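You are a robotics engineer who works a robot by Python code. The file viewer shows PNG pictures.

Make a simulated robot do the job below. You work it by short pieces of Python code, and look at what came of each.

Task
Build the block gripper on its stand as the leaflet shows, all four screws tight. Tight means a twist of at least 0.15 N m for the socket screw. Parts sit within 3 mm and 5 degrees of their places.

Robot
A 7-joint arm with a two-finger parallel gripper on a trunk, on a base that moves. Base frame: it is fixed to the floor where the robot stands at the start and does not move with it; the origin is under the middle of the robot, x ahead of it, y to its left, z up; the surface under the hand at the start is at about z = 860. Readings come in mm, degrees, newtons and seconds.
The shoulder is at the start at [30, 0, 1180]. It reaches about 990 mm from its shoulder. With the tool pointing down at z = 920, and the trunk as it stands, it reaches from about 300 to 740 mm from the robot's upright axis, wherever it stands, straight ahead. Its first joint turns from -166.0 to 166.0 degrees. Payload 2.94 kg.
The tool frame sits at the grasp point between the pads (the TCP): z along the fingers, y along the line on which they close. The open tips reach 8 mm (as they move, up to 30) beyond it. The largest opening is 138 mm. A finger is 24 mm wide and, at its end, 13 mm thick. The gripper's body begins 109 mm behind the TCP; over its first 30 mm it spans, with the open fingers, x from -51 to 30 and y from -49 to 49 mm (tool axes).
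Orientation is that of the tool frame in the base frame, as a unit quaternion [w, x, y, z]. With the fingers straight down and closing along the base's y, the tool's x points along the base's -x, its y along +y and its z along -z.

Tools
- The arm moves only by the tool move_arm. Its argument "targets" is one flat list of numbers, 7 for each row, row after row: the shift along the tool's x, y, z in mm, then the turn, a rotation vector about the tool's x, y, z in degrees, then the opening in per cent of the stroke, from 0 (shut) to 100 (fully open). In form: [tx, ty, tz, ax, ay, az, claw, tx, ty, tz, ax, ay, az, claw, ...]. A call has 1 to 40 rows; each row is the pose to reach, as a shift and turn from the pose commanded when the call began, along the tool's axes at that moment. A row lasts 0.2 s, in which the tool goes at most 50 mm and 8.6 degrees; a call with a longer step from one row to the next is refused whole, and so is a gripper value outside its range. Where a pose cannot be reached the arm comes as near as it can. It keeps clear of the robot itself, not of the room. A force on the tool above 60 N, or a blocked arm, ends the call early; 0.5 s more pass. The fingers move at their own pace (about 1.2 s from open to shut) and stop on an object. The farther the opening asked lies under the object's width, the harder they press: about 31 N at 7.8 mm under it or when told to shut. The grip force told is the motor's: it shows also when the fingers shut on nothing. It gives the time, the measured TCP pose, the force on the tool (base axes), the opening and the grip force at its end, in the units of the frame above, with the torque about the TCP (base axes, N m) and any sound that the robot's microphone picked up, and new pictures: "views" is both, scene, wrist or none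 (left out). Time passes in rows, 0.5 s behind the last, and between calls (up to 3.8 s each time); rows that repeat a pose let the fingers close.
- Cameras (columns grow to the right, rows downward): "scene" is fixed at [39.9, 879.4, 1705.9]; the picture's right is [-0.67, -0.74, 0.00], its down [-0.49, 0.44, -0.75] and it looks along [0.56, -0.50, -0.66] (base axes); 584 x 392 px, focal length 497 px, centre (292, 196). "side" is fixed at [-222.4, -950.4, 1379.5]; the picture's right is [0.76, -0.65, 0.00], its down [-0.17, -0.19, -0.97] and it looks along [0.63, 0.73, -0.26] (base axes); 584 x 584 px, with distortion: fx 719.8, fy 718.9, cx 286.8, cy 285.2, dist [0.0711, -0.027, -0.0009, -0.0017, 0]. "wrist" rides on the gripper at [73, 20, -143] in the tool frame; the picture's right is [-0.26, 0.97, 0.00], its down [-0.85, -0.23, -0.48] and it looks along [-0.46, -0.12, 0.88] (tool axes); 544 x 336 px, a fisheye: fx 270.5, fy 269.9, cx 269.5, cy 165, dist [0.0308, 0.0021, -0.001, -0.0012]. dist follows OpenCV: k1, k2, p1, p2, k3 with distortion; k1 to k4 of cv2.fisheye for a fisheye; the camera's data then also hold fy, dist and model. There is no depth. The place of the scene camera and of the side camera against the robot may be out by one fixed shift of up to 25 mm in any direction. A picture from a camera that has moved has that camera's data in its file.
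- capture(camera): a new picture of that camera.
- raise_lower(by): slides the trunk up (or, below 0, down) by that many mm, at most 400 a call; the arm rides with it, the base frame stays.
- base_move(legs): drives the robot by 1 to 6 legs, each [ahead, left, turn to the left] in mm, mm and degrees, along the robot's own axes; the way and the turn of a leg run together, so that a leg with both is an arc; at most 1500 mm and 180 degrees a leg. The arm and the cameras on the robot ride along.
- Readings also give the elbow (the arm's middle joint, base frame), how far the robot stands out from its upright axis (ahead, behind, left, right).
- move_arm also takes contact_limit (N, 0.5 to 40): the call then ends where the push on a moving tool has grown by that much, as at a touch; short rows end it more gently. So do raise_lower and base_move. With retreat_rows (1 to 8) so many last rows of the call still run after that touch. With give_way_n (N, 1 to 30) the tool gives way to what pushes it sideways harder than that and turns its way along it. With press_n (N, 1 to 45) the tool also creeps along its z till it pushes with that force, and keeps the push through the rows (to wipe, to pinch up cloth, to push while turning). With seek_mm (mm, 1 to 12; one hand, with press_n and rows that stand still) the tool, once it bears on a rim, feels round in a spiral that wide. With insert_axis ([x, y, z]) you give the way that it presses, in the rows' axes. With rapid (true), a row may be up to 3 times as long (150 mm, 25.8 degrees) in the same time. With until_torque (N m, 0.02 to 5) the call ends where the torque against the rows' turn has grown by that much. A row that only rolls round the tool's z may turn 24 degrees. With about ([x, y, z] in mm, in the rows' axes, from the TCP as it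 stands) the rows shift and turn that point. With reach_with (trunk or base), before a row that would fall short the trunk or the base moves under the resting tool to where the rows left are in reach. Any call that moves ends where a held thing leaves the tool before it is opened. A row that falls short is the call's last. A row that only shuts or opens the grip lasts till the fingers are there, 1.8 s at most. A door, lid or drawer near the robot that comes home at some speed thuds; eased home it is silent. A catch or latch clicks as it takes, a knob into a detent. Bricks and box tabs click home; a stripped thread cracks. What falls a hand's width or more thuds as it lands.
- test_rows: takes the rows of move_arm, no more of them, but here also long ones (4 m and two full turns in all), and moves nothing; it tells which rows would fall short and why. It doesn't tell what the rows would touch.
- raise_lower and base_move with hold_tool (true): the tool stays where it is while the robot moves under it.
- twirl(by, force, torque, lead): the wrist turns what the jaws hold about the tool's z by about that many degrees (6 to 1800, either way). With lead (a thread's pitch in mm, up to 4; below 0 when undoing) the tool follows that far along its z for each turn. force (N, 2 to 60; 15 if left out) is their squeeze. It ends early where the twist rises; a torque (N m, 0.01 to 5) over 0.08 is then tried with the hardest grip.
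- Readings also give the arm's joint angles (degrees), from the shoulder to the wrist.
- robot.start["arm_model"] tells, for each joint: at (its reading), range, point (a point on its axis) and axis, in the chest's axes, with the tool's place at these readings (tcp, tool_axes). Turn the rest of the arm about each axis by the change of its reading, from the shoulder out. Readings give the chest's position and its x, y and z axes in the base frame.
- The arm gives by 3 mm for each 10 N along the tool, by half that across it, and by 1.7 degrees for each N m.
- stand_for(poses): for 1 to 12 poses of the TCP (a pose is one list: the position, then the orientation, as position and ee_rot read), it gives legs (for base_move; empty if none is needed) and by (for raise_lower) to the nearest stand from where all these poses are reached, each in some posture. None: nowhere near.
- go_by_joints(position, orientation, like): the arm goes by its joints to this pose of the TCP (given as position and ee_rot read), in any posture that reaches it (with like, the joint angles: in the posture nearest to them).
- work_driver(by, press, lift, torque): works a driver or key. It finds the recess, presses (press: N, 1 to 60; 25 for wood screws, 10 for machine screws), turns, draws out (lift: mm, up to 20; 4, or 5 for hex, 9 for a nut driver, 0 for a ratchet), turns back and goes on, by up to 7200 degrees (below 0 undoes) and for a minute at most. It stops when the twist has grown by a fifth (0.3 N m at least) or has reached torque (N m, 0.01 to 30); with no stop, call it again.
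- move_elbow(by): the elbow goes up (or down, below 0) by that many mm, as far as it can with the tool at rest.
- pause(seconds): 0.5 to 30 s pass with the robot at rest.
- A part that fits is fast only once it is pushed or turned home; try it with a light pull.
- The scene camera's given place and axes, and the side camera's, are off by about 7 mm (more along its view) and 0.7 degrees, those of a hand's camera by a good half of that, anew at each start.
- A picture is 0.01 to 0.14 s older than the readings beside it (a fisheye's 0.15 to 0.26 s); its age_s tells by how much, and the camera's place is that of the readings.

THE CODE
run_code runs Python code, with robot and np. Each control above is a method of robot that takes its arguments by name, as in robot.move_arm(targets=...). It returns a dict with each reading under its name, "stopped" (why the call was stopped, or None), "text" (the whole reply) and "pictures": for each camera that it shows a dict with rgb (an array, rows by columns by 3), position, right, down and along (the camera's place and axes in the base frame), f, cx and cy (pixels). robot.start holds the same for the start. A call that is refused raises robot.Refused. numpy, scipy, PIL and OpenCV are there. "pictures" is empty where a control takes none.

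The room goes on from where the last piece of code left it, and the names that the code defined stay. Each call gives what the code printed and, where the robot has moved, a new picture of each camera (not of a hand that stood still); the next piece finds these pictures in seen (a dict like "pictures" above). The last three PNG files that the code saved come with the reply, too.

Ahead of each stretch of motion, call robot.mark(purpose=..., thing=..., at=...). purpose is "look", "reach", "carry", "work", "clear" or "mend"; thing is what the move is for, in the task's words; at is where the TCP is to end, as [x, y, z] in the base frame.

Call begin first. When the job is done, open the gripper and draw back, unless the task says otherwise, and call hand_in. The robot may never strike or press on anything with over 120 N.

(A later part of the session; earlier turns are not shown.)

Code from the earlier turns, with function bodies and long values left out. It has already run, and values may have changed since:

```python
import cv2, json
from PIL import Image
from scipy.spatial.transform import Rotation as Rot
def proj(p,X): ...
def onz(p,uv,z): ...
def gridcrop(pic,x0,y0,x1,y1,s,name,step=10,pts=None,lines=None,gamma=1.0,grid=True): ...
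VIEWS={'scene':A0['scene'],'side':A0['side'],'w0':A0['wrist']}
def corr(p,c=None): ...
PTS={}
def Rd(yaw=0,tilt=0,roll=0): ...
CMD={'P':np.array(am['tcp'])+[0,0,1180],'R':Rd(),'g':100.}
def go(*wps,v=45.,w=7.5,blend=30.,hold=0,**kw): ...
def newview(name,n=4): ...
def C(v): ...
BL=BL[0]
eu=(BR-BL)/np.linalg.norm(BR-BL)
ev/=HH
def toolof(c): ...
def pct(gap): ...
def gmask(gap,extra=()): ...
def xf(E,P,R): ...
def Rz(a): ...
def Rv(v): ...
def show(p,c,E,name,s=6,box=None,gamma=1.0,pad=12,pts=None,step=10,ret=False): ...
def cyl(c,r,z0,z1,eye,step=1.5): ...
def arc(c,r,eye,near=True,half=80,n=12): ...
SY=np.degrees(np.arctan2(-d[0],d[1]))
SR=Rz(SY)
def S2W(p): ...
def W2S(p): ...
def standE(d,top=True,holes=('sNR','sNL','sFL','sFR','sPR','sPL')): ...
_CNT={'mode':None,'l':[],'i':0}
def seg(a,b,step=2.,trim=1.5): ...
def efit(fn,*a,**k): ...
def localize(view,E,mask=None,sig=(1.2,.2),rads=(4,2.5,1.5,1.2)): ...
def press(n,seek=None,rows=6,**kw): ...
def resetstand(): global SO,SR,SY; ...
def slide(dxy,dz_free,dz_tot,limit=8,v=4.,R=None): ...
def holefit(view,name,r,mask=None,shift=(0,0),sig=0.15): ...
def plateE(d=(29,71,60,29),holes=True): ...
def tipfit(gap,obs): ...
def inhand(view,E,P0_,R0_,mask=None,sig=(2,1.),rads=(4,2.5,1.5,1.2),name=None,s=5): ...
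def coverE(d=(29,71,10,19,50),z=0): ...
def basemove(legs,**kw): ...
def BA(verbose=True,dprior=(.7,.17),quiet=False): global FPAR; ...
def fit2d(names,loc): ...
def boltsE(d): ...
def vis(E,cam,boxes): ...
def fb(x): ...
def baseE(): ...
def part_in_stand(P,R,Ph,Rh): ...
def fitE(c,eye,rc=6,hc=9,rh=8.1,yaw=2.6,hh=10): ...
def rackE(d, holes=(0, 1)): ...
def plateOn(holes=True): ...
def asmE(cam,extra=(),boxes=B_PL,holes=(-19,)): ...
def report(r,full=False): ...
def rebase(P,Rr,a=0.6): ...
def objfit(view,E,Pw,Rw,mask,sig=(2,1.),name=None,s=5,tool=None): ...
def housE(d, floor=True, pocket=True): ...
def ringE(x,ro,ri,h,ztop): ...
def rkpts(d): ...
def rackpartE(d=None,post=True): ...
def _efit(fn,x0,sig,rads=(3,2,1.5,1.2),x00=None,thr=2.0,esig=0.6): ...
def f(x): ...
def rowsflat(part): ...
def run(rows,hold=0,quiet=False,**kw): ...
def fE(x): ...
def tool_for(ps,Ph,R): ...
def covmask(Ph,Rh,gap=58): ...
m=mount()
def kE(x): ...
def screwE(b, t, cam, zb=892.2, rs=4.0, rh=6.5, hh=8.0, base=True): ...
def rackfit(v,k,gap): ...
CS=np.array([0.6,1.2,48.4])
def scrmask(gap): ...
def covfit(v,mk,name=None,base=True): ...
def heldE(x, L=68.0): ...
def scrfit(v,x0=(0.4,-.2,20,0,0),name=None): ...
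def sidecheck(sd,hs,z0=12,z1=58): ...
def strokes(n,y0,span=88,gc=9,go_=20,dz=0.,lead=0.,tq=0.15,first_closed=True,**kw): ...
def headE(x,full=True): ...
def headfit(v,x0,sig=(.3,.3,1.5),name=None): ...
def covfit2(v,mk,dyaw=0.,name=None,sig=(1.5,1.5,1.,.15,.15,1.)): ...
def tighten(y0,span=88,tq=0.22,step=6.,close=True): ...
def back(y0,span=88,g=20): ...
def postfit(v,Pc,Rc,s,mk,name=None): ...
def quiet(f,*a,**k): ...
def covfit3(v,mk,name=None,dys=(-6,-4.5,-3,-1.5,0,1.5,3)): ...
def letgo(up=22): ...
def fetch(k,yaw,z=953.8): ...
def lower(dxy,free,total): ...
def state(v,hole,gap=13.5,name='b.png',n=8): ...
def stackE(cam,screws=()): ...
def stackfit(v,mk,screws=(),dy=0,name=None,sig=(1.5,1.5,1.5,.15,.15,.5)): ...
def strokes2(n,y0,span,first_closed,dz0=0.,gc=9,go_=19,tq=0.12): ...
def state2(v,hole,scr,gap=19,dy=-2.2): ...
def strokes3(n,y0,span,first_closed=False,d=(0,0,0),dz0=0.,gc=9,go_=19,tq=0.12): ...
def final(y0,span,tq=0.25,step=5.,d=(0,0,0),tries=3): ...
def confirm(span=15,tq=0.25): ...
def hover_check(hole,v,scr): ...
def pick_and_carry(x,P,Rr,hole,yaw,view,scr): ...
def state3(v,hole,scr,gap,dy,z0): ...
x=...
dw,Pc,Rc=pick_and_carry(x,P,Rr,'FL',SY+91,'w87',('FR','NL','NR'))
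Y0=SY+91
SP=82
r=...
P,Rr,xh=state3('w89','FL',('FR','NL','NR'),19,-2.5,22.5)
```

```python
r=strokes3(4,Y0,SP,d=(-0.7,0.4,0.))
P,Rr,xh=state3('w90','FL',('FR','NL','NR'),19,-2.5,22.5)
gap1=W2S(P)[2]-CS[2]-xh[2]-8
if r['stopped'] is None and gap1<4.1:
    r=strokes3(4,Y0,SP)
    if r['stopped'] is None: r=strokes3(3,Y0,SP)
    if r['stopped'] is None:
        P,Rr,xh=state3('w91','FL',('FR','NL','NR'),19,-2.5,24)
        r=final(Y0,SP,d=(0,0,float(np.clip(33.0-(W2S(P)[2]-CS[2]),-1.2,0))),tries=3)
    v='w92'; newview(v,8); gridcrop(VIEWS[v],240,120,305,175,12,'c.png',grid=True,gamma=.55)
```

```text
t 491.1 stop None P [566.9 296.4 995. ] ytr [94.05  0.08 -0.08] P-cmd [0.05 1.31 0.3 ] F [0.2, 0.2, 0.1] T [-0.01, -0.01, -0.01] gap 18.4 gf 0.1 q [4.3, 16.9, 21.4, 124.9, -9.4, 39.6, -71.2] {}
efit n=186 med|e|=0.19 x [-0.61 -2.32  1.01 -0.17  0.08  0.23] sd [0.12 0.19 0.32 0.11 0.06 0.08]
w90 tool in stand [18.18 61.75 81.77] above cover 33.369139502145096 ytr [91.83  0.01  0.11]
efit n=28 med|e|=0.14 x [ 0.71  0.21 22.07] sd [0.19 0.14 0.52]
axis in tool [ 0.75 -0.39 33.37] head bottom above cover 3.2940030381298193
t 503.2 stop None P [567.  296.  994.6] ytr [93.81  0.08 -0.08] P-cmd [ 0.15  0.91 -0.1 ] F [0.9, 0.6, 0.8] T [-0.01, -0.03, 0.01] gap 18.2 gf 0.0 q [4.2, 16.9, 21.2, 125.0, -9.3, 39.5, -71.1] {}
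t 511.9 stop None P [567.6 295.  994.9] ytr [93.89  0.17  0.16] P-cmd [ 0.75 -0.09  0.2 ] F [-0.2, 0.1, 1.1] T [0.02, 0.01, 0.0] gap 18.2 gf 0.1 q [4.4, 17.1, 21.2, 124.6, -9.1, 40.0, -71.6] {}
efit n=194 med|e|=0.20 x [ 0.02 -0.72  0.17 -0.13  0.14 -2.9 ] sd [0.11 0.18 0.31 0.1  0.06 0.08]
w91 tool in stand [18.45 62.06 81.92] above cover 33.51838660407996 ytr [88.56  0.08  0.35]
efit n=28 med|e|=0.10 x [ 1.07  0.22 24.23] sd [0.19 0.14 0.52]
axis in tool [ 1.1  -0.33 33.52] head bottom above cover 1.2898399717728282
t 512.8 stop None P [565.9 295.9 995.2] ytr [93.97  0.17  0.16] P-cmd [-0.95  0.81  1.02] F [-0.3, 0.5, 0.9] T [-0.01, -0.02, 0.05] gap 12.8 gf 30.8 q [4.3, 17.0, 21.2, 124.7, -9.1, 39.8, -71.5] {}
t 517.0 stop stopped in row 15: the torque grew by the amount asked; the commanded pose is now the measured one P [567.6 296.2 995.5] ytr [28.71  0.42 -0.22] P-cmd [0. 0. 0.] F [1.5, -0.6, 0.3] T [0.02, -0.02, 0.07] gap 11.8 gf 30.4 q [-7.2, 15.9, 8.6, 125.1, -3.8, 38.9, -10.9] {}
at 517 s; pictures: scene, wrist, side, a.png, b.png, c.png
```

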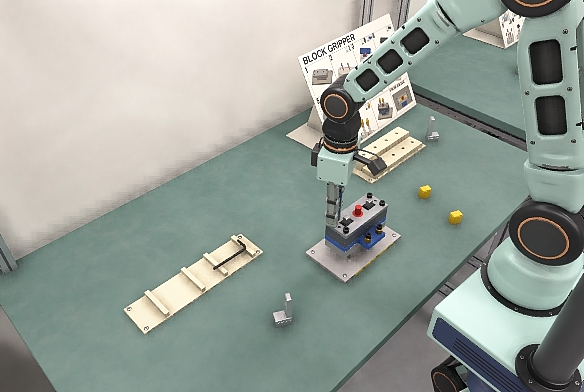

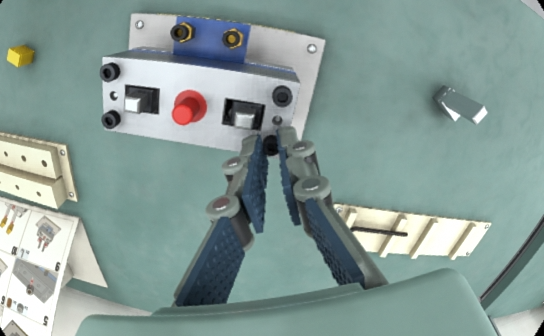

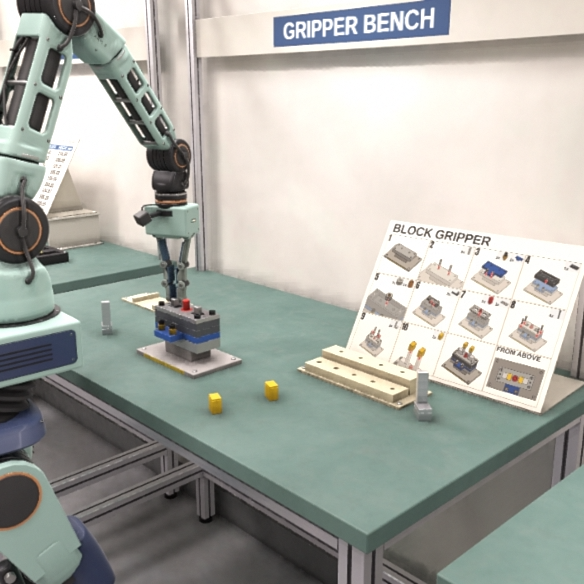

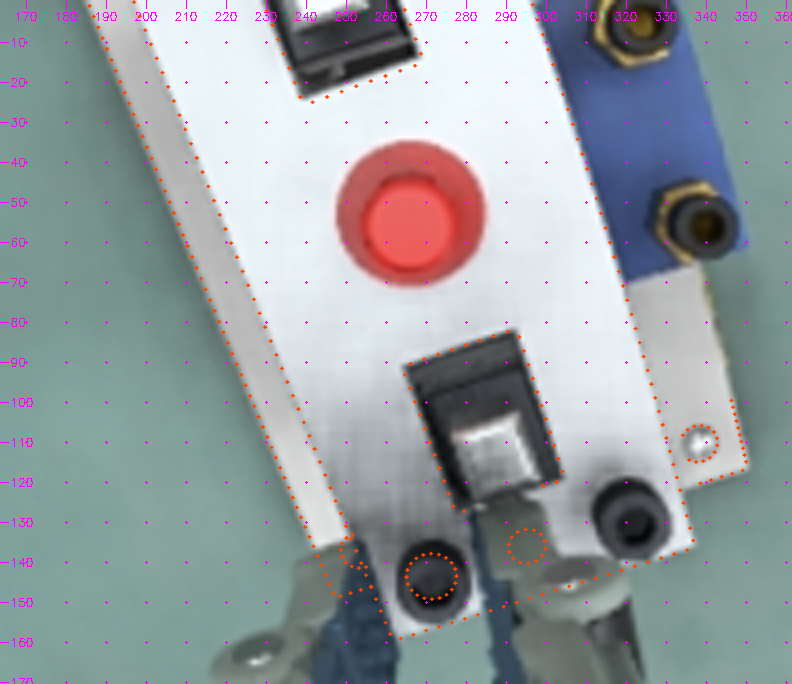

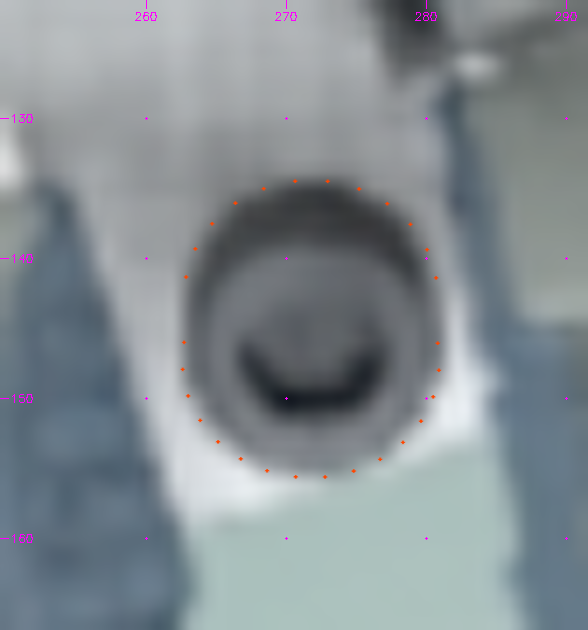

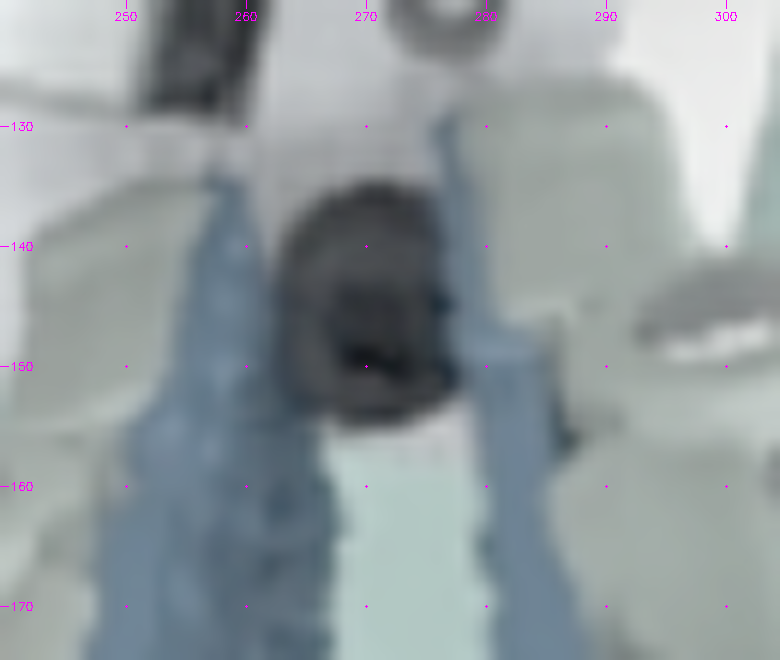

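```python
r=confirm()
def camv(v):
    p=VIEWS[v]; return p['cam'] if 'cam' in p else C(v)
def mosaic(views,X,half=40,s=5,name='a.png',E=None,cols=3,gamma=.9):
    tiles=[]
    for v in views:
        c=camv(v); uv=proj(c,X)[0]; x0,y0=int(uv[0]-half),int(uv[1]-half)
        im=np.zeros((2*half,2*half,3),np.uint8); src=VIEWS[v]['rgb']; H,W=src.shape[:2]
        xs,ys=max(0,x0),max(0,y0); xe,ye=min(W,x0+2*half),min(H,y0+2*half)
        if xe>xs and ye>ys: im[ys-y0:ye-y0,xs-x0:xe-x0]=src[ys:ye,xs:xe]
        im=cv2.resize((255*(im/255.)**gamma).astype(np.uint8),None,fx=s,fy=s,interpolation=cv2.INTER_CUBIC)
        if E is not None:
            Ev=E(c) if callable(E) else E
            for u,w in proj(c,Ev[:,:3]): cv2.circle(im,(int(round(((u-x0+.5)*s-.5)*16)),int(round(((w-y0+.5)*s-.5)*16))),16,(255,70,0),-1,cv2.LINE_AA,4)
        cv2.putText(im,'%s %d,%d'%(v,x0,y0),(4,14),0,.5,(255,0,255),1); tiles.append(im)
    while len(tiles)%cols: tiles.append(tiles[0]*0)
    Image.fromarray(np.vstack([np.hstack(tiles[i:i+cols]) for i in range(0,len(tiles),cols)])).save(name)
stackfit('w92',scrmask(13),('FR','NL','NR'))
mosaic(['w57','w58','w61','w73','w86','side'],PTS['fingR']-[0,0,38],half=48,s=5,name='a.png')
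mosaic(['w51','w52','w60','w76','w92','w85'],PTS['fingL']-[0,0,38],half=40,s=6,name='b.png')
```

```text
t 517.9 stop stopped in row 3: the torque grew by the amount asked; the commanded pose is now the measured one P [567.4 296.1 995.6] ytr [27.07  0.42 -0.22] P-cmd [0. 0. 0.] F [1.9, -1.2, 0.0] T [0.01, -0.04, 0.11] gap 12.1 gf 31.1 q [-7.5, 15.9, 8.2, 125.1, -3.7, 38.9, -9.3] {}
turned 1.639872111885456
efit n=276 med|e|=0.16 x [-0.48 -0.94 -1.35 -0.24 -0.03 -0.19] sd [0.1  0.13 0.2  0.06 0.07 0.05]
w92 tool in stand [18.62 62.07 80.72] above cover 32.321594461517954 ytr [28.55  0.4  -0.25]
at 518 s; pictures: scene, wrist, side, a.png, b.png
```

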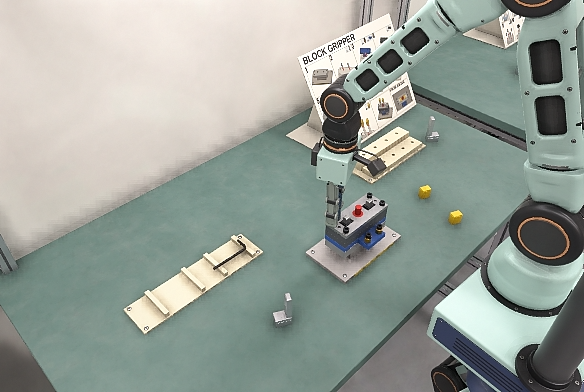

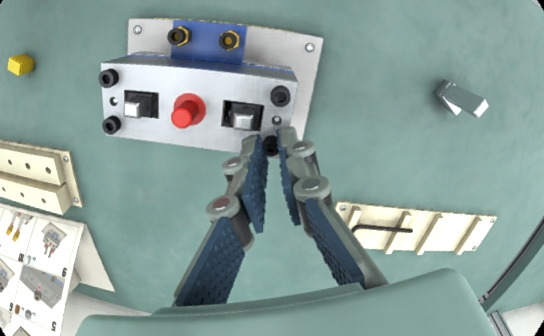

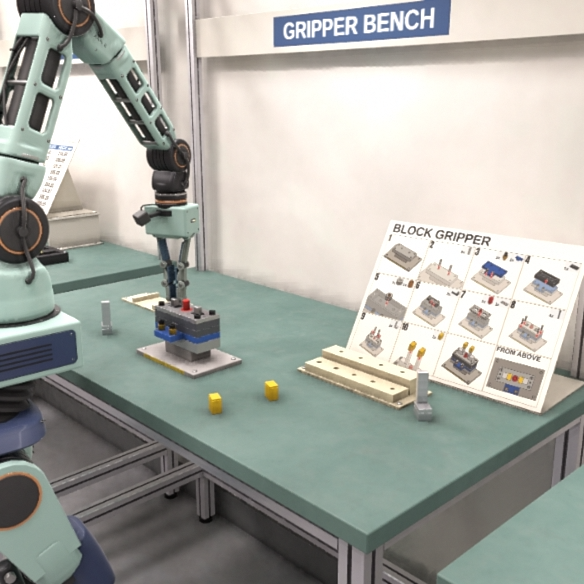

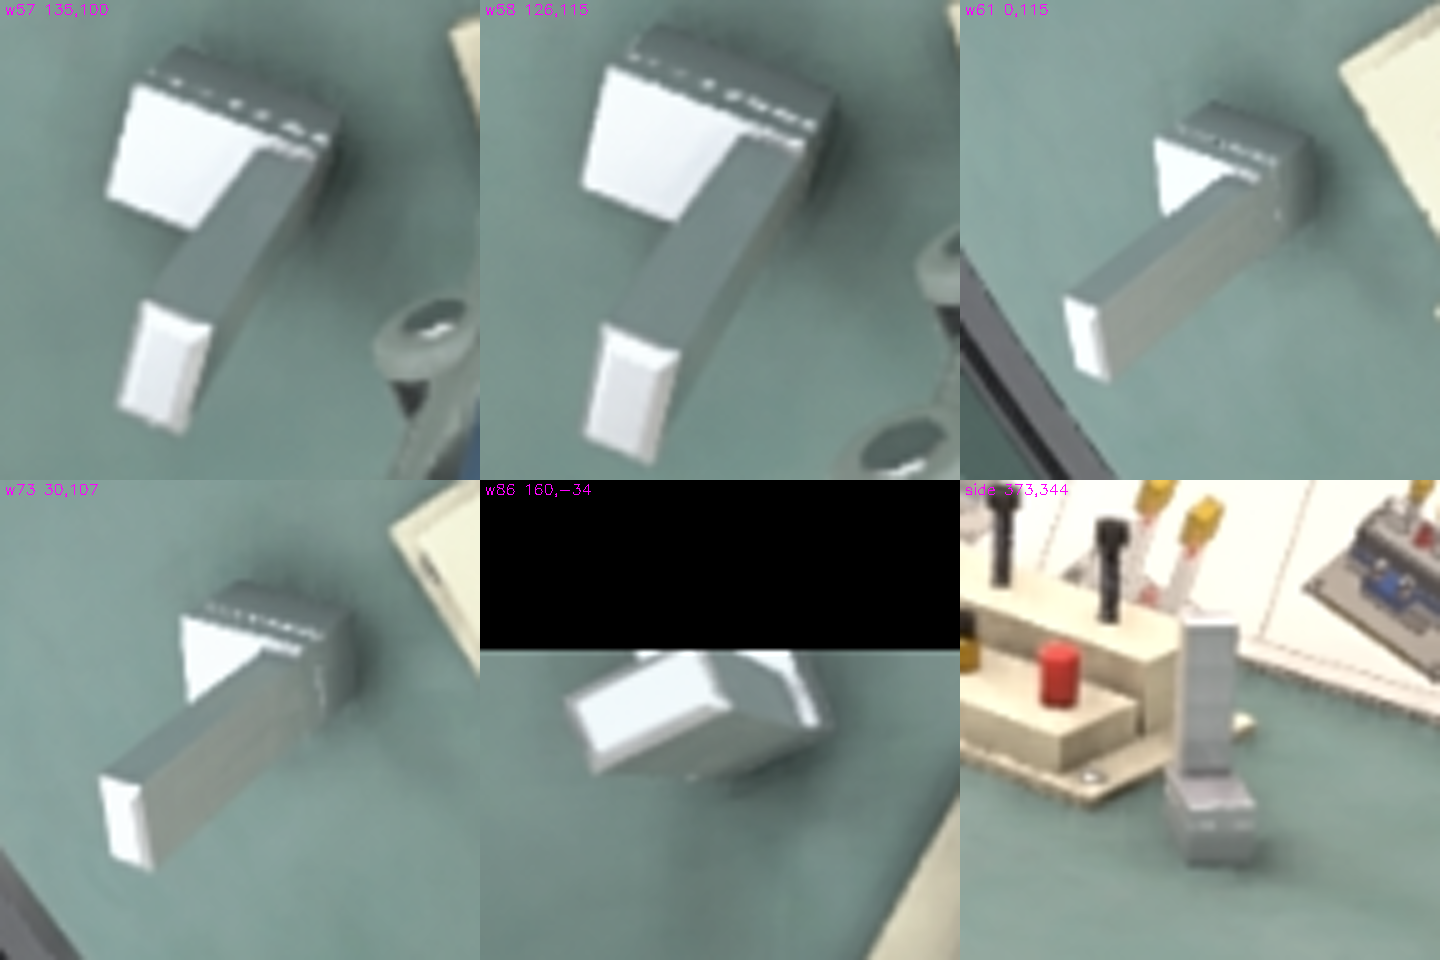

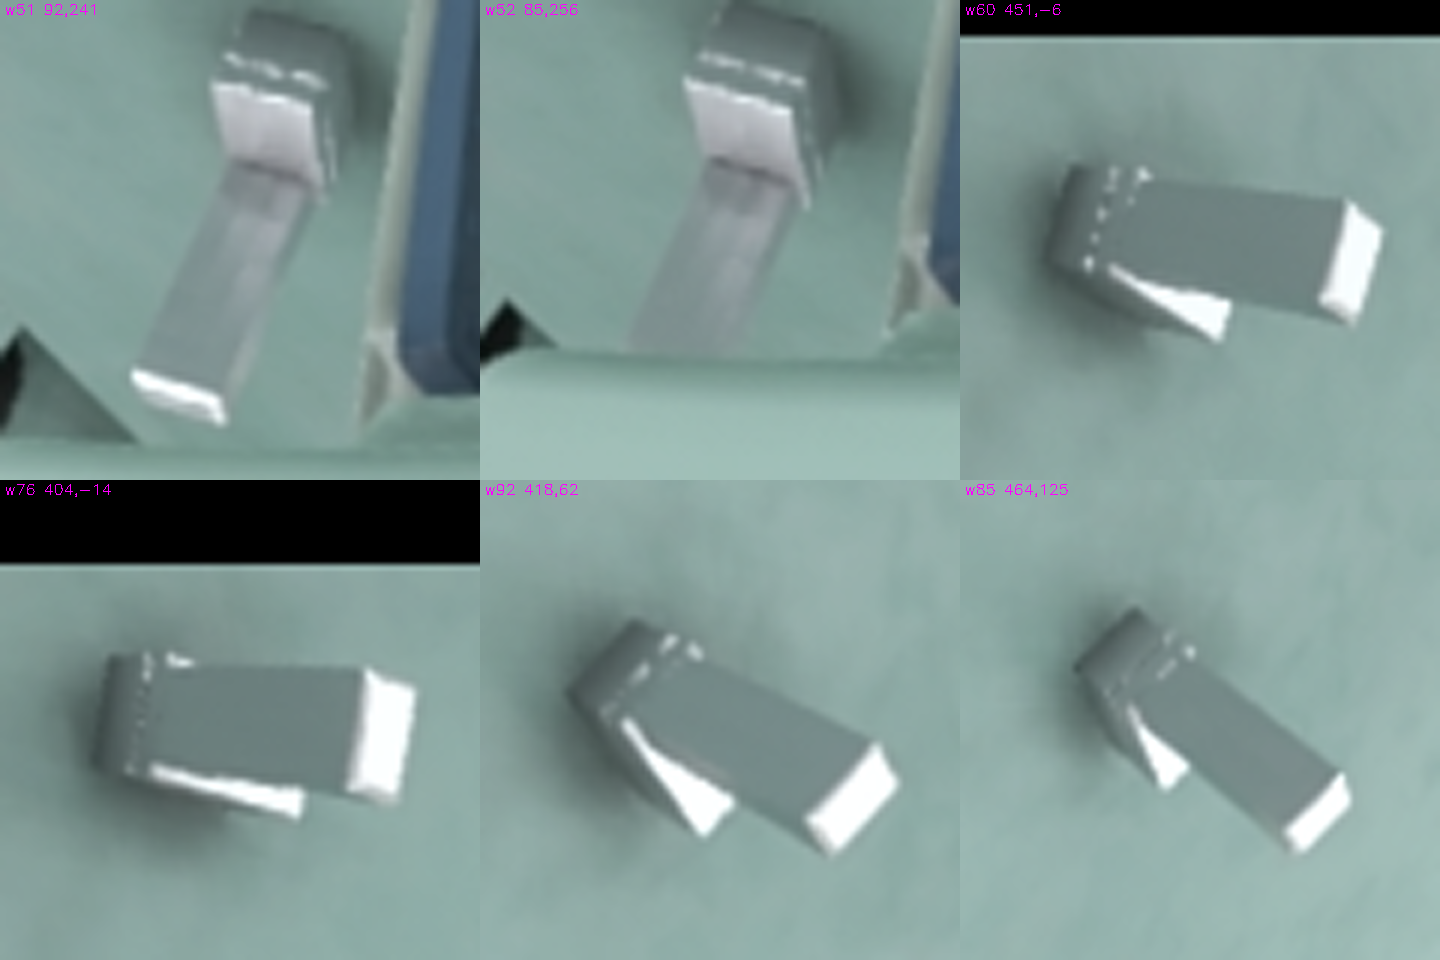

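```python
def boxE(lo,hi,eye,step=2.,bottom=True,trim=1.5,top=True):
    """visible edges of a box (own frame), silhouette and top only"""
    lo=np.array(lo,float);hi=np.array(hi,float); E=[]
    fx=[eye[0]<lo[0],eye[0]>hi[0]]; fy=[eye[1]<lo[1],eye[1]>hi[1]]; X=[lo[0],hi[0]];Y=[lo[1],hi[1]]
    for i in(0,1):
        if top: E+=[seg([X[i],Y[0],hi[2]],[X[i],Y[1],hi[2]],step,trim),seg([X[0],Y[i],hi[2]],[X[1],Y[i],hi[2]],step,trim)]
        if bottom and fx[i]: E.append(seg([X[i],Y[0],lo[2]],[X[i],Y[1],lo[2]],step,trim))
        if bottom and fy[i]: E.append(seg([X[0],Y[i],lo[2]],[X[1],Y[i],lo[2]],step,trim))
        for j in(0,1):
            if fx[i]!=fy[j]: E.append(seg([X[i],Y[j],lo[2]],[X[i],Y[j],hi[2]],step,trim))
    return np.vstack(E)
def hidden(E,eye,lo,hi):
    d=E[:,:3]-eye; d=np.where(np.abs(d)<1e-9,1e-9,d); t0=(np.array(lo)-eye)/d; t1=(np.array(hi)-eye)/d; a=np.minimum(t0,t1).max(1); b=np.maximum(t0,t1).min(1); return (a<b)&(a<0.999)&(b>0)
def fingE(D,eye,D0=None,bottom=True):
    wb,tb,Hb,wf,y0,Lf,Hf=D; D0=D if D0 is None else D0
    def raw(D):
        wb,tb,Hb,wf,y0,Lf,Hf=D
        return boxE([-wf,y0,0],[wf,Lf,Hf],eye,bottom=bottom),boxE([-wb,-tb,Hf],[wb,tb,Hb-.9],eye,bottom=False)
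    return raw(D)
def finger_model(D,eye,bottom=True):
    """returns f(D)->edges with a fixed topology and visibility"""
    _CNT['mode']=None
    def raw(D):
        wb,tb,Hb,wf,y0,Lf,Hf=D; out=[]
        for lo,hi,bt in(([-wf,y0,0],[wf,Lf,Hf],bottom),([-wb,-tb,Hf],[wb,tb,Hb-.9],False)): out.append((np.array(lo),np.array(hi),bt))
        return out
    bx=raw(D); parts=[]
    for k,(lo,hi,bt) in enumerate(bx):
        E=boxE(lo,hi,eye,bottom=bt); o=bx[1-k]
        E=E[~hidden(E,eye,o[0]-[.8,.8,0]*np.array(k==0),o[1]+np.array([.8,.8,1.5])*(k==0))] if k==0 else E
        parts.append(((E[:,:3]-lo)/(hi-lo),E[:,3:]))
    def f(D): return np.vstack([np.hstack([lo+u*(hi-lo),t]) for (u,t),(lo,hi,_) in zip(parts,raw(D))])
    return f
TZ=858.3
FD=np.array([9,5,76,11,-5,28,20.])
def yawfrom(views,pts_blade,pts_end): pass
# first guesses from corner clicks
a=onz(camv('w57'),np.array([[135+135/5,100+85/5],[135+107/5,100+195/5],[135+318/5,100+153/5]]),TZ+20); print(a)
a=onz(camv('w92'),np.array([[418+(703-480)/6,62+(835-480)/6],[418+(622-480)/6,62+(718-480)/6],[418+(695-480)/6,62+(650-480)/6]]),TZ+20); print(a)
```

```text
[[ 677.35 -268.31  878.3 ]
 [ 694.55 -280.93  878.3 ]
 [ 696.38 -241.5   878.3 ]]
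[[522.12 503.91 878.3 ]
 [507.21 473.7  878.3 ]
 [489.86 483.75 878.3 ]]
at 518 s; pictures: none, as the robot has not moved
```

```python
def yaw_of(d): return np.degrees(np.arctan2(d[1],d[0]))-90
FR0=np.array([702.1,-251.8,yaw_of([677.35-696.38,-268.31+241.5])]); FL0=np.array([500.5,482.5,yaw_of([522.12-507.21,503.91-473.7])]); print(FR0,FL0)
def fit_finger(views,X0,D0,sigD,shift=.7,tz=TZ):
    cams=[camv(v) for v in views]; R=Rz(X0[2]); o=np.array([X0[0],X0[1],tz])
    fs=[finger_model(D0,R.T@(c['position']-o)) for c in cams]
    def fn(x):
        return [(VIEWS[v],c,xf(f(x[4:11]),np.array([x[0]+x[11+2*i],x[1]+x[12+2*i],x[3]]),Rz(x[2])),None) for i,(v,c,f) in enumerate(zip(views,cams,fs))]
    x=efit(fn,np.r_[X0,tz,D0,np.zeros(2*len(views))],np.r_[2,2,3,.8,sigD,np.full(2*len(views),shift)],(4,3,2,1.5,1.2))
    return x,fn
x,fn=fit_finger(['w57','w58','w61','w73'],FR0,FD,[1,1,2,1,1,1.5,1.5],.4); x,fn=fit_finger(['w57','w58','w61','w73'],x[:3],x[4:11],[1,1,2,1,1,1.5,1.5],.4); XR=x.copy()
ims=[show(p,c,E,None,s=7,ret=True,pad=8) for p,c,E,_ in fn(x)]
def hcat(ims,name):
    H=max(i.shape[0] for i in ims); Image.fromarray(np.hstack([np.pad(i,((0,H-i.shape[0]),(0,4),(0,0))) for i in ims])).save(name)
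hcat(ims[:3],'a.png')
x,fn=fit_finger(['w51','w76','w92','w85'],FL0,XR[4:11],[1,1,2,1,1,1.5,1.5],1.2); x,fn=fit_finger(['w51','w76','w92','w85'],x[:3],x[4:11],[1,1,2,1,1,1.5,1.5],1.2); XL=x.copy()
hcat([show(p,c,E,None,s=7,ret=True,pad=6) for p,c,E,_ in fn(x)][:3],'b.png')
```

```text
[ 702.1  -251.8  -215.37] [500.5  482.5  -26.27]
efit n=576 med|e|=0.11 x [ 701.86 -251.44 -216.21  858.08    8.81    4.95   77.78   10.97   -4.03   28.22   21.45   -0.14    0.02   -0.08    0.15    0.12    0.35    0.09   -0.5 ] sd [0.24 0.42 0.34 0.54 0.1  0.07 0.4  0.09 0.2  0.15 0.38 0.22 0.26 0.22 0.25 0.23 0.3  0.23 0.26]
efit n=551 med|e|=0.11 x [ 701.84 -251.37 -216.11  857.88    8.81    4.93   78.06   10.96   -4.11   28.23   21.69   -0.15   -0.01   -0.1     0.13    0.14    0.36    0.11   -0.47] sd [0.24 0.42 0.34 0.55 0.11 0.07 0.4  0.09 0.2  0.15 0.38 0.22 0.26 0.22 0.25 0.23 0.3  0.23 0.26]
efit n=571 med|e|=0.13 x [499.99 481.11 -25.25 857.9    8.81   4.85  78.22  10.76  -4.31  28.7   21.45  -0.28   0.51   0.36  -0.98   0.3   -0.42  -0.56   0.39] sd [0.58 0.62 0.36 0.53 0.07 0.14 0.36 0.1  0.31 0.33 0.38 0.73 0.89 0.6  0.61 0.59 0.63 0.6  0.74]
efit n=571 med|e|=0.13 x [499.94 480.97 -25.24 857.94   8.81   4.84  78.2   10.76  -4.32  28.75  21.42  -0.25   0.62   0.4   -0.86   0.35  -0.31  -0.52   0.49] sd [0.58 0.62 0.36 0.53 0.07 0.14 0.36 0.1  0.31 0.33 0.38 0.73 0.89 0.6  0.61 0.59 0.63 0.6  0.74]
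at 518 s; pictures: a.png, b.png
```

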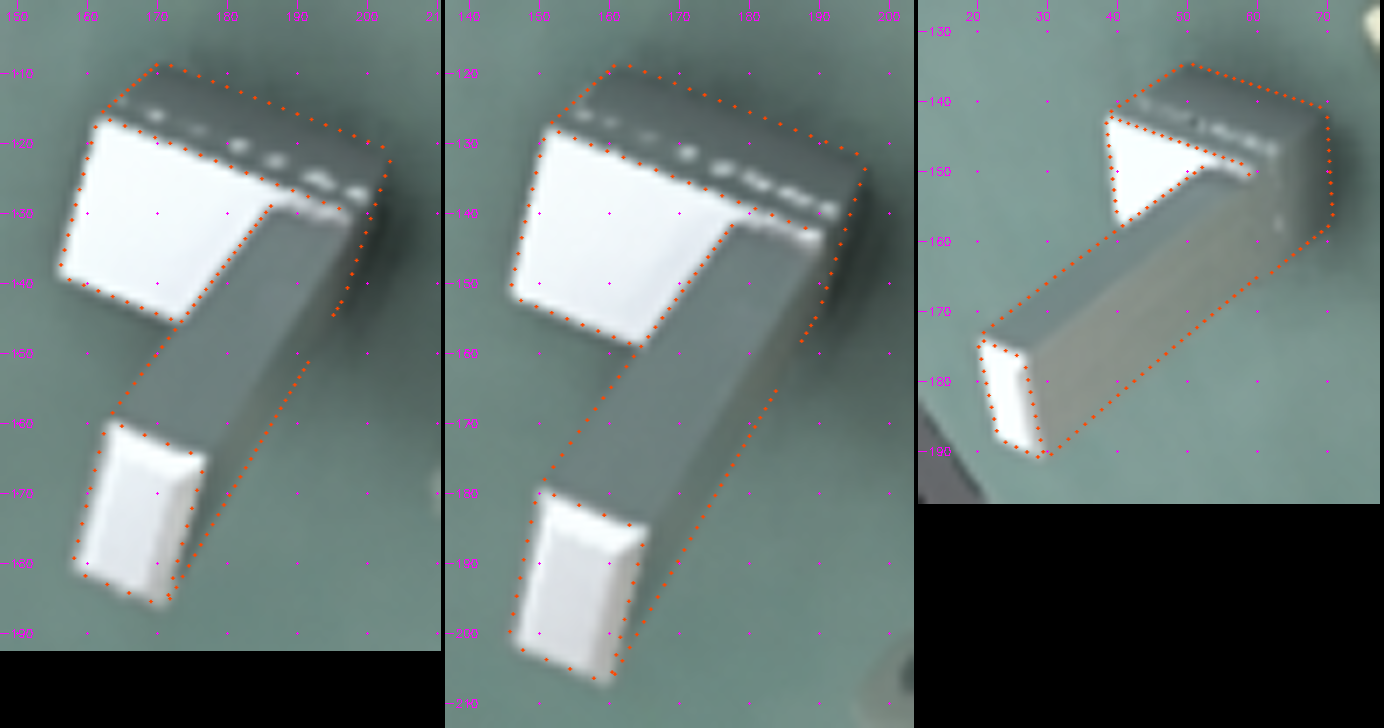

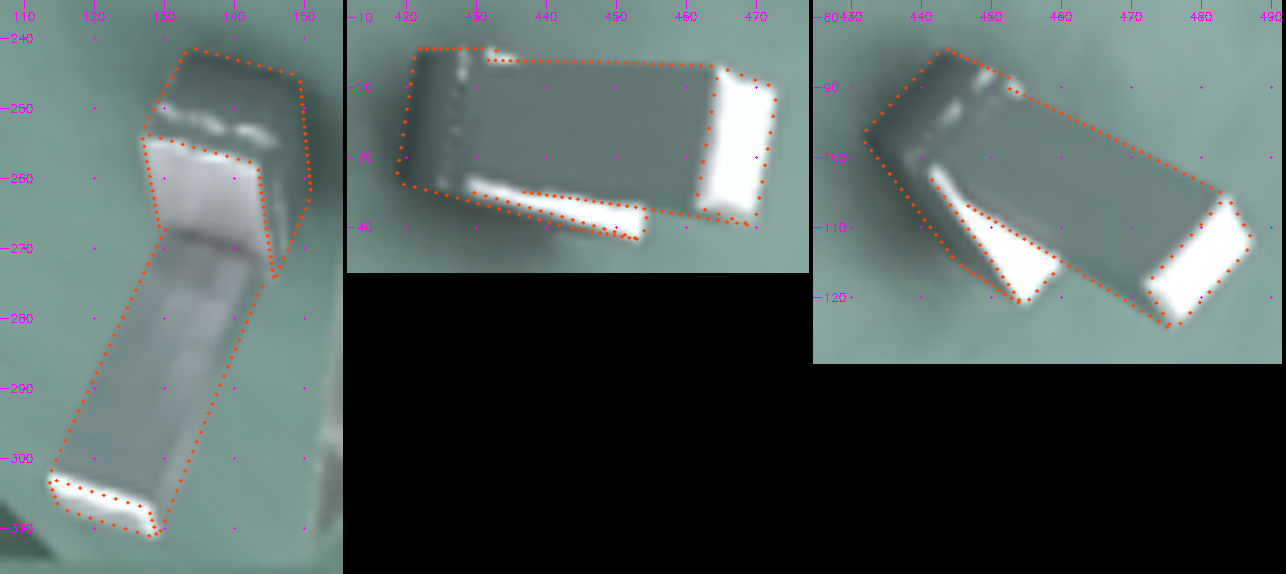

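```python
def leaf2(v,a0,a1,b0,b1,s):
    p=camv(v); aa,bb=np.meshgrid(np.arange(a0,a1,1/s),np.arange(b1,b0,-1/s))
    uv=proj(p,BL+aa.reshape(-1,1)*eu+bb.reshape(-1,1)*ev).astype(np.float32)
    return cv2.remap(VIEWS[v]['rgb'],uv[:,0].reshape(aa.shape),uv[:,1].reshape(aa.shape),cv2.INTER_LANCZOS4)
hcat([leaf2('w86',305,420,0,95,7),leaf2('wL2',305,420,0,95,7)],'a.png')
hcat([leaf2('w86',205,315,0,95,7),leaf2('wL1',205,315,0,95,7)],'b.png')
hcat([leaf2('w73',10,110,0,95,7),leaf2('wL2',10,110,0,95,7)],'c.png')
```

```text
at 518 s; pictures: a.png, b.png, c.png
```

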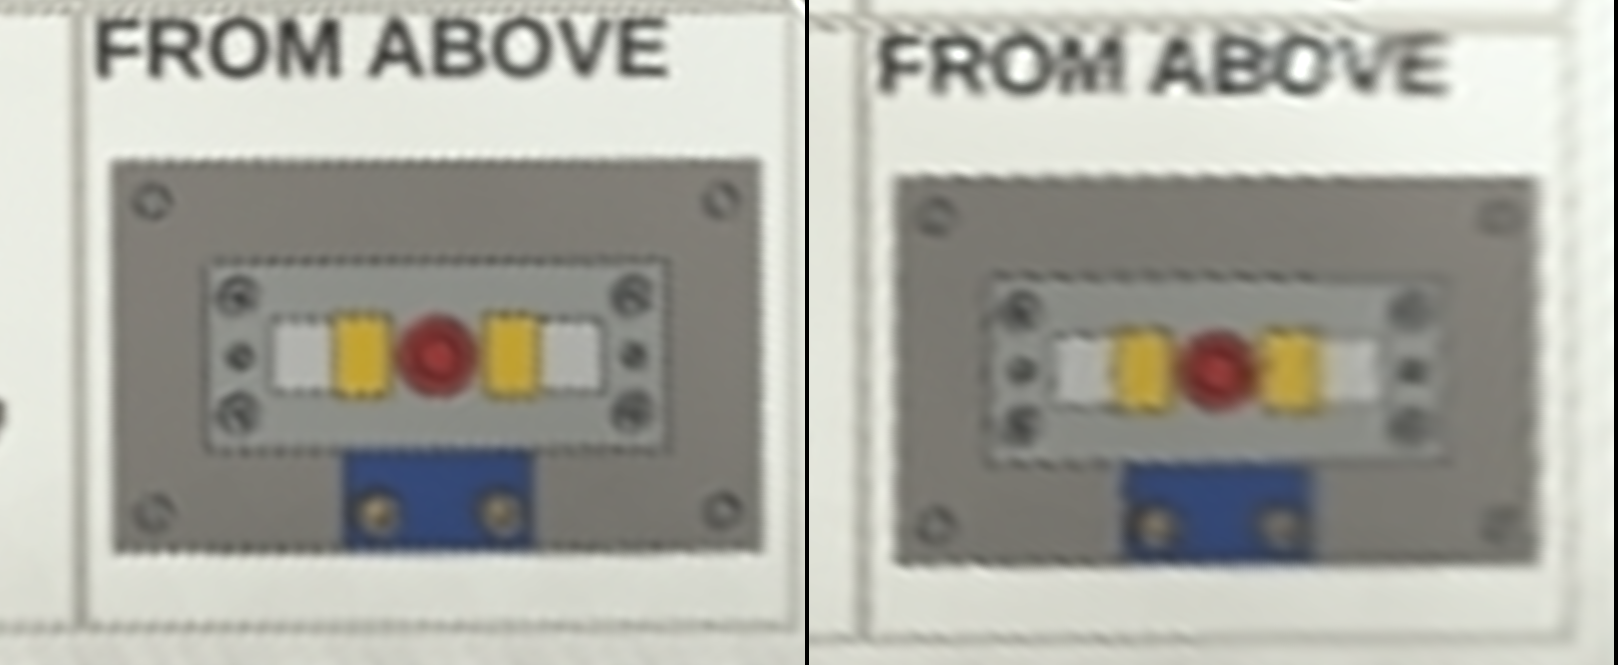

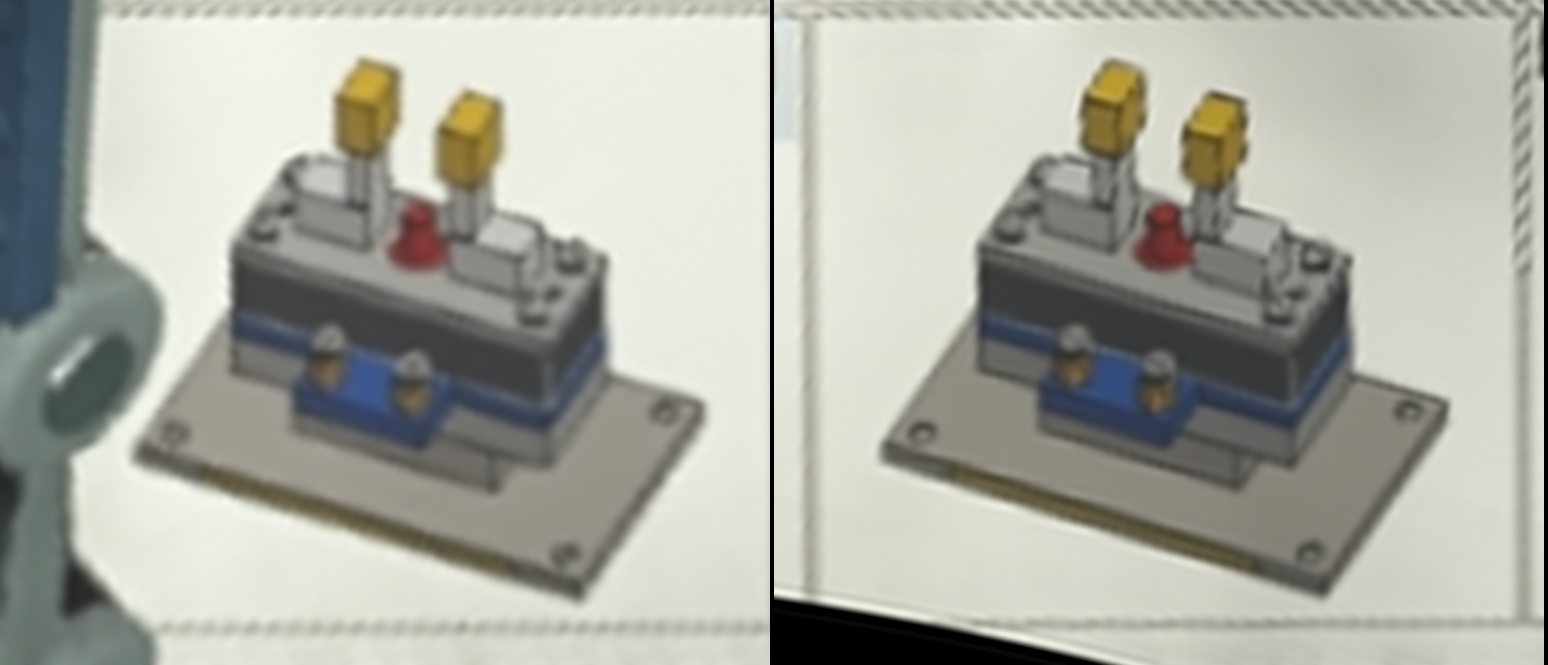

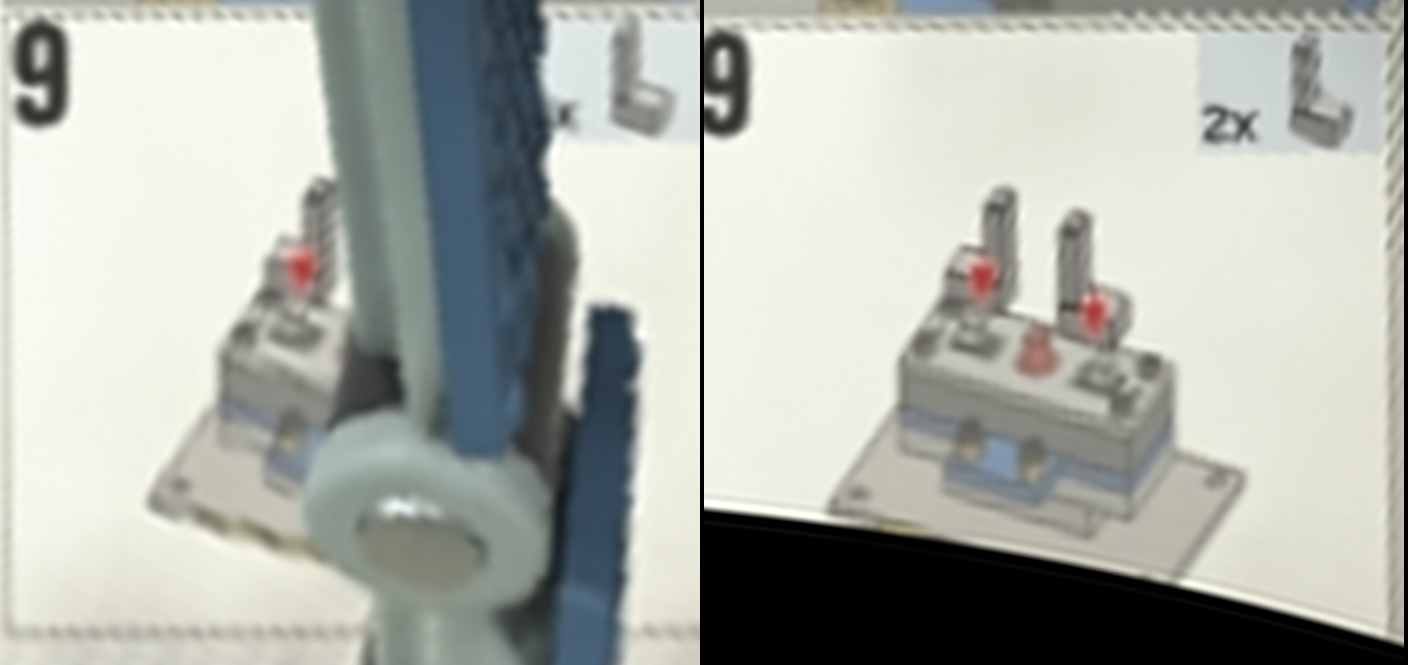

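```python
v='w93'; newview(v,10); stackfit(v,scrmask(12.5),('FR','NL','NR','FL'))
def box_model(lo,hi,eye,**k):
    _CNT['mode']=None; lo=np.array(lo,float); hi=np.array(hi,float); E=boxE(lo,hi,eye,**k); u=(E[:,:3]-lo)/(hi-lo); t=E[:,3:]
    return lambda lo,hi: np.hstack([np.array(lo)+u*(np.array(hi)-np.array(lo)),t])
def postfit2(views,s,y0,masks,name=None,z=(14.2,.6),hw=(5.5,.2)):
    cams=[camv(v) for v in views]
    fs=[box_model([-5.5,y0-5.5,3],[5.5,y0+5.5,z[0]],W2S(c['position'])-CS,step=1.2,bottom=False,trim=1.2) for c in cams]
    def fn(x): return [(VIEWS[v],c,xf(f([x[0]-x[3],x[1]-x[3],3],[x[0]+x[3],x[1]+x[3],x[2]]),S2W(CS),SR),mk) for v,c,f,mk in zip(views,cams,fs,masks)]
    x=efit(fn,[0,y0,z[0],hw[0]],[1,1.5,z[1],hw[1]],(3,2,1.5,1.2))
    if name: hcat([show(p,c,E,None,s=11,ret=True,pad=7) for p,c,E,_ in fn(x)],name)
    return x
xl=postfit2(['w87','w89','w93'],1,39.3,[scrmask(13),gmask(19),gmask(12.5)],'a.png')
xr=postfit2(['w74','w78','w93'],-1,-37.3,[scrmask(13),gmask(19),gmask(12.5)],'b.png')
for v in ('w87','w89','w93'): postfit2([v],1,39.3,[gmask(19)],z=(xl[2],.05),hw=(xl[3],.02))
for v in ('w74','w78','w93'): postfit2([v],-1,-37.3,[gmask(19)],z=(xl[2],.05),hw=(xl[3],.02))
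```

```text
efit n=276 med|e|=0.17 x [-1.17  0.32 -0.42 -0.16 -0.06 -0.44] sd [0.1  0.13 0.2  0.06 0.07 0.05]
w93 tool in stand [18.46 62.12 80.77] above cover 32.37219756760121 ytr [26.54  0.36 -0.33]
efit n=144 med|e|=0.36 x [ 0.23 38.56 14.07  5.37] sd [0.09 0.09 0.34 0.06]
efit n=138 med|e|=0.27 x [  0.28 -37.85  14.1    5.5 ] sd [0.21 0.3  0.46 0.06]
efit n=53 med|e|=0.21 x [ 0.61 38.69 14.07  5.37] sd [0.11 0.19 0.05 0.02]
efit n=40 med|e|=0.22 x [ 0.04 38.73 14.07  5.37] sd [0.12 0.15 0.05 0.02]
efit n=50 med|e|=0.16 x [-0.41 38.49 14.07  5.37] sd [0.13 0.09 0.05 0.02]
efit n=47 med|e|=0.20 x [  0.78 -37.65  14.07   5.37] sd [0.18 0.2  0.05 0.02]
efit n=44 med|e|=0.27 x [  0.21 -37.72  14.07   5.37] sd [0.21 0.19 0.05 0.02]
efit n=50 med|e|=0.19 x [  0.21 -37.88  14.07   5.38] sd [0.13 0.13 0.05 0.02]
at 518 s; pictures: a.png, b.png
```

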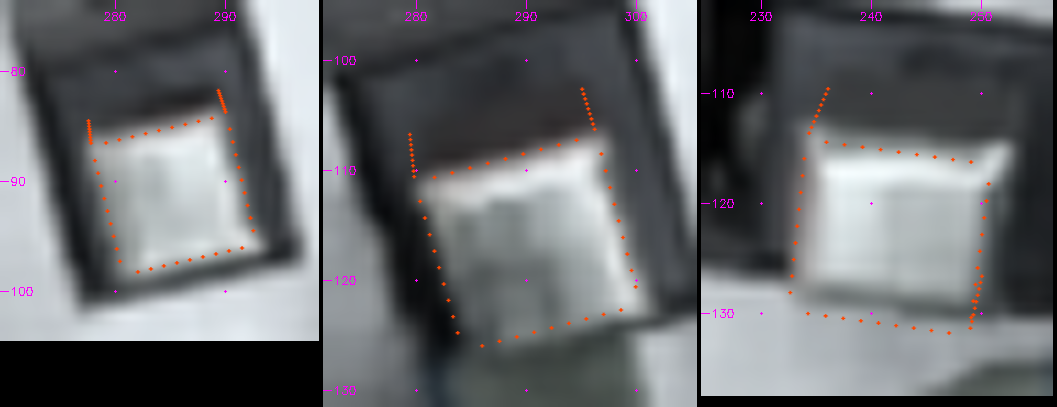

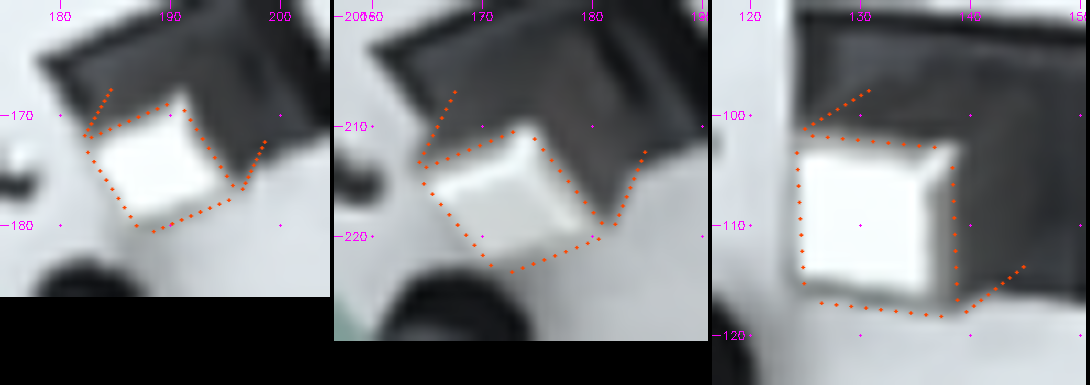

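```python
FD=(XR[4:11]+XL[4:11])/2; print(FD)
CMD['P']=(CMD['P']+2*VIEWS['w93']['tool'][0])/3
letgo(24)
def fing_target(X): return np.array([X[0],X[1],TZ])+Rz(X[2])@np.array([0,17,39.6])
tg=fing_target(XL); Rf=Rd(XL[2]-90)
robot.mark(purpose='reach',thing='left silver finger',at=list(tg))
p=CMD['P']
r=go((p+[-4,14,14],Rd(18),pct(30)),([tg[0]+10,tg[1]-35,1005],Rd(-85),pct(38)),([tg[0],tg[1],975],Rf,pct(38)),(tg,Rf,pct(38)),blend=30,hold=3,v=35,w=8.3)
def fingfit(v,P0_,R0_,gap,sig=(2.5,2.5,1.5,.2,.2,2.),name='a.png',bottom=True,rads=(4,2.5,1.5,1.2)):
    eye=R0_.T@(m['position']-P0_); E=finger_model(FD,eye,bottom)(FD)
    Ph,Rh=inhand(v,E,P0_,R0_,gmask(gap),list(sig),rads,name=name,s=8)
    print('socket bottom in tool',Ph+Rh@[0,17,0],'rot',np.degrees(Rot.from_matrix(Rh@np.array([[0,1,0],[1,0,0],[0,0,-1.]]).T).as_rotvec())); return Ph,Rh
v='w94'; newview(v,8); P,Rr=toolof(corr(VIEWS[v])); print(P)
Ph,Rh=fingfit(v,Rr.T@(np.array([XL[0],XL[1],TZ])-P),Rr.T@Rz(XL[2]),38)
```

```text
[ 8.81  4.89 78.13 10.86 -4.21 28.49 21.55]
t 524.2 stop None P [509.1 497.7 898.2] ytr [-115.32   -0.1     0.06] P-cmd [1.91 1.35 0.3 ] F [0.4, -1.0, 0.6] T [0.02, 0.02, 0.03] gap 37.3 gf 0.0 q [-49.8, 33.8, -6.6, 117.3, 7.4, 29.2, 152.6] {'mean force': [0.28, 0.0, -0.33]}
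[507.82 497.24 898.22]
efit n=135 med|e|=0.17 x [ 0.14 -1.56  2.21 -0.17 -0.07  0.32] sd [0.28 0.13 0.49 0.13 0.18 0.34]
socket bottom in tool [-0.96 -1.74 42.15] rot [-0.04 -0.1   0.22]
at 524 s; pictures: scene, wrist, side, a.png
```

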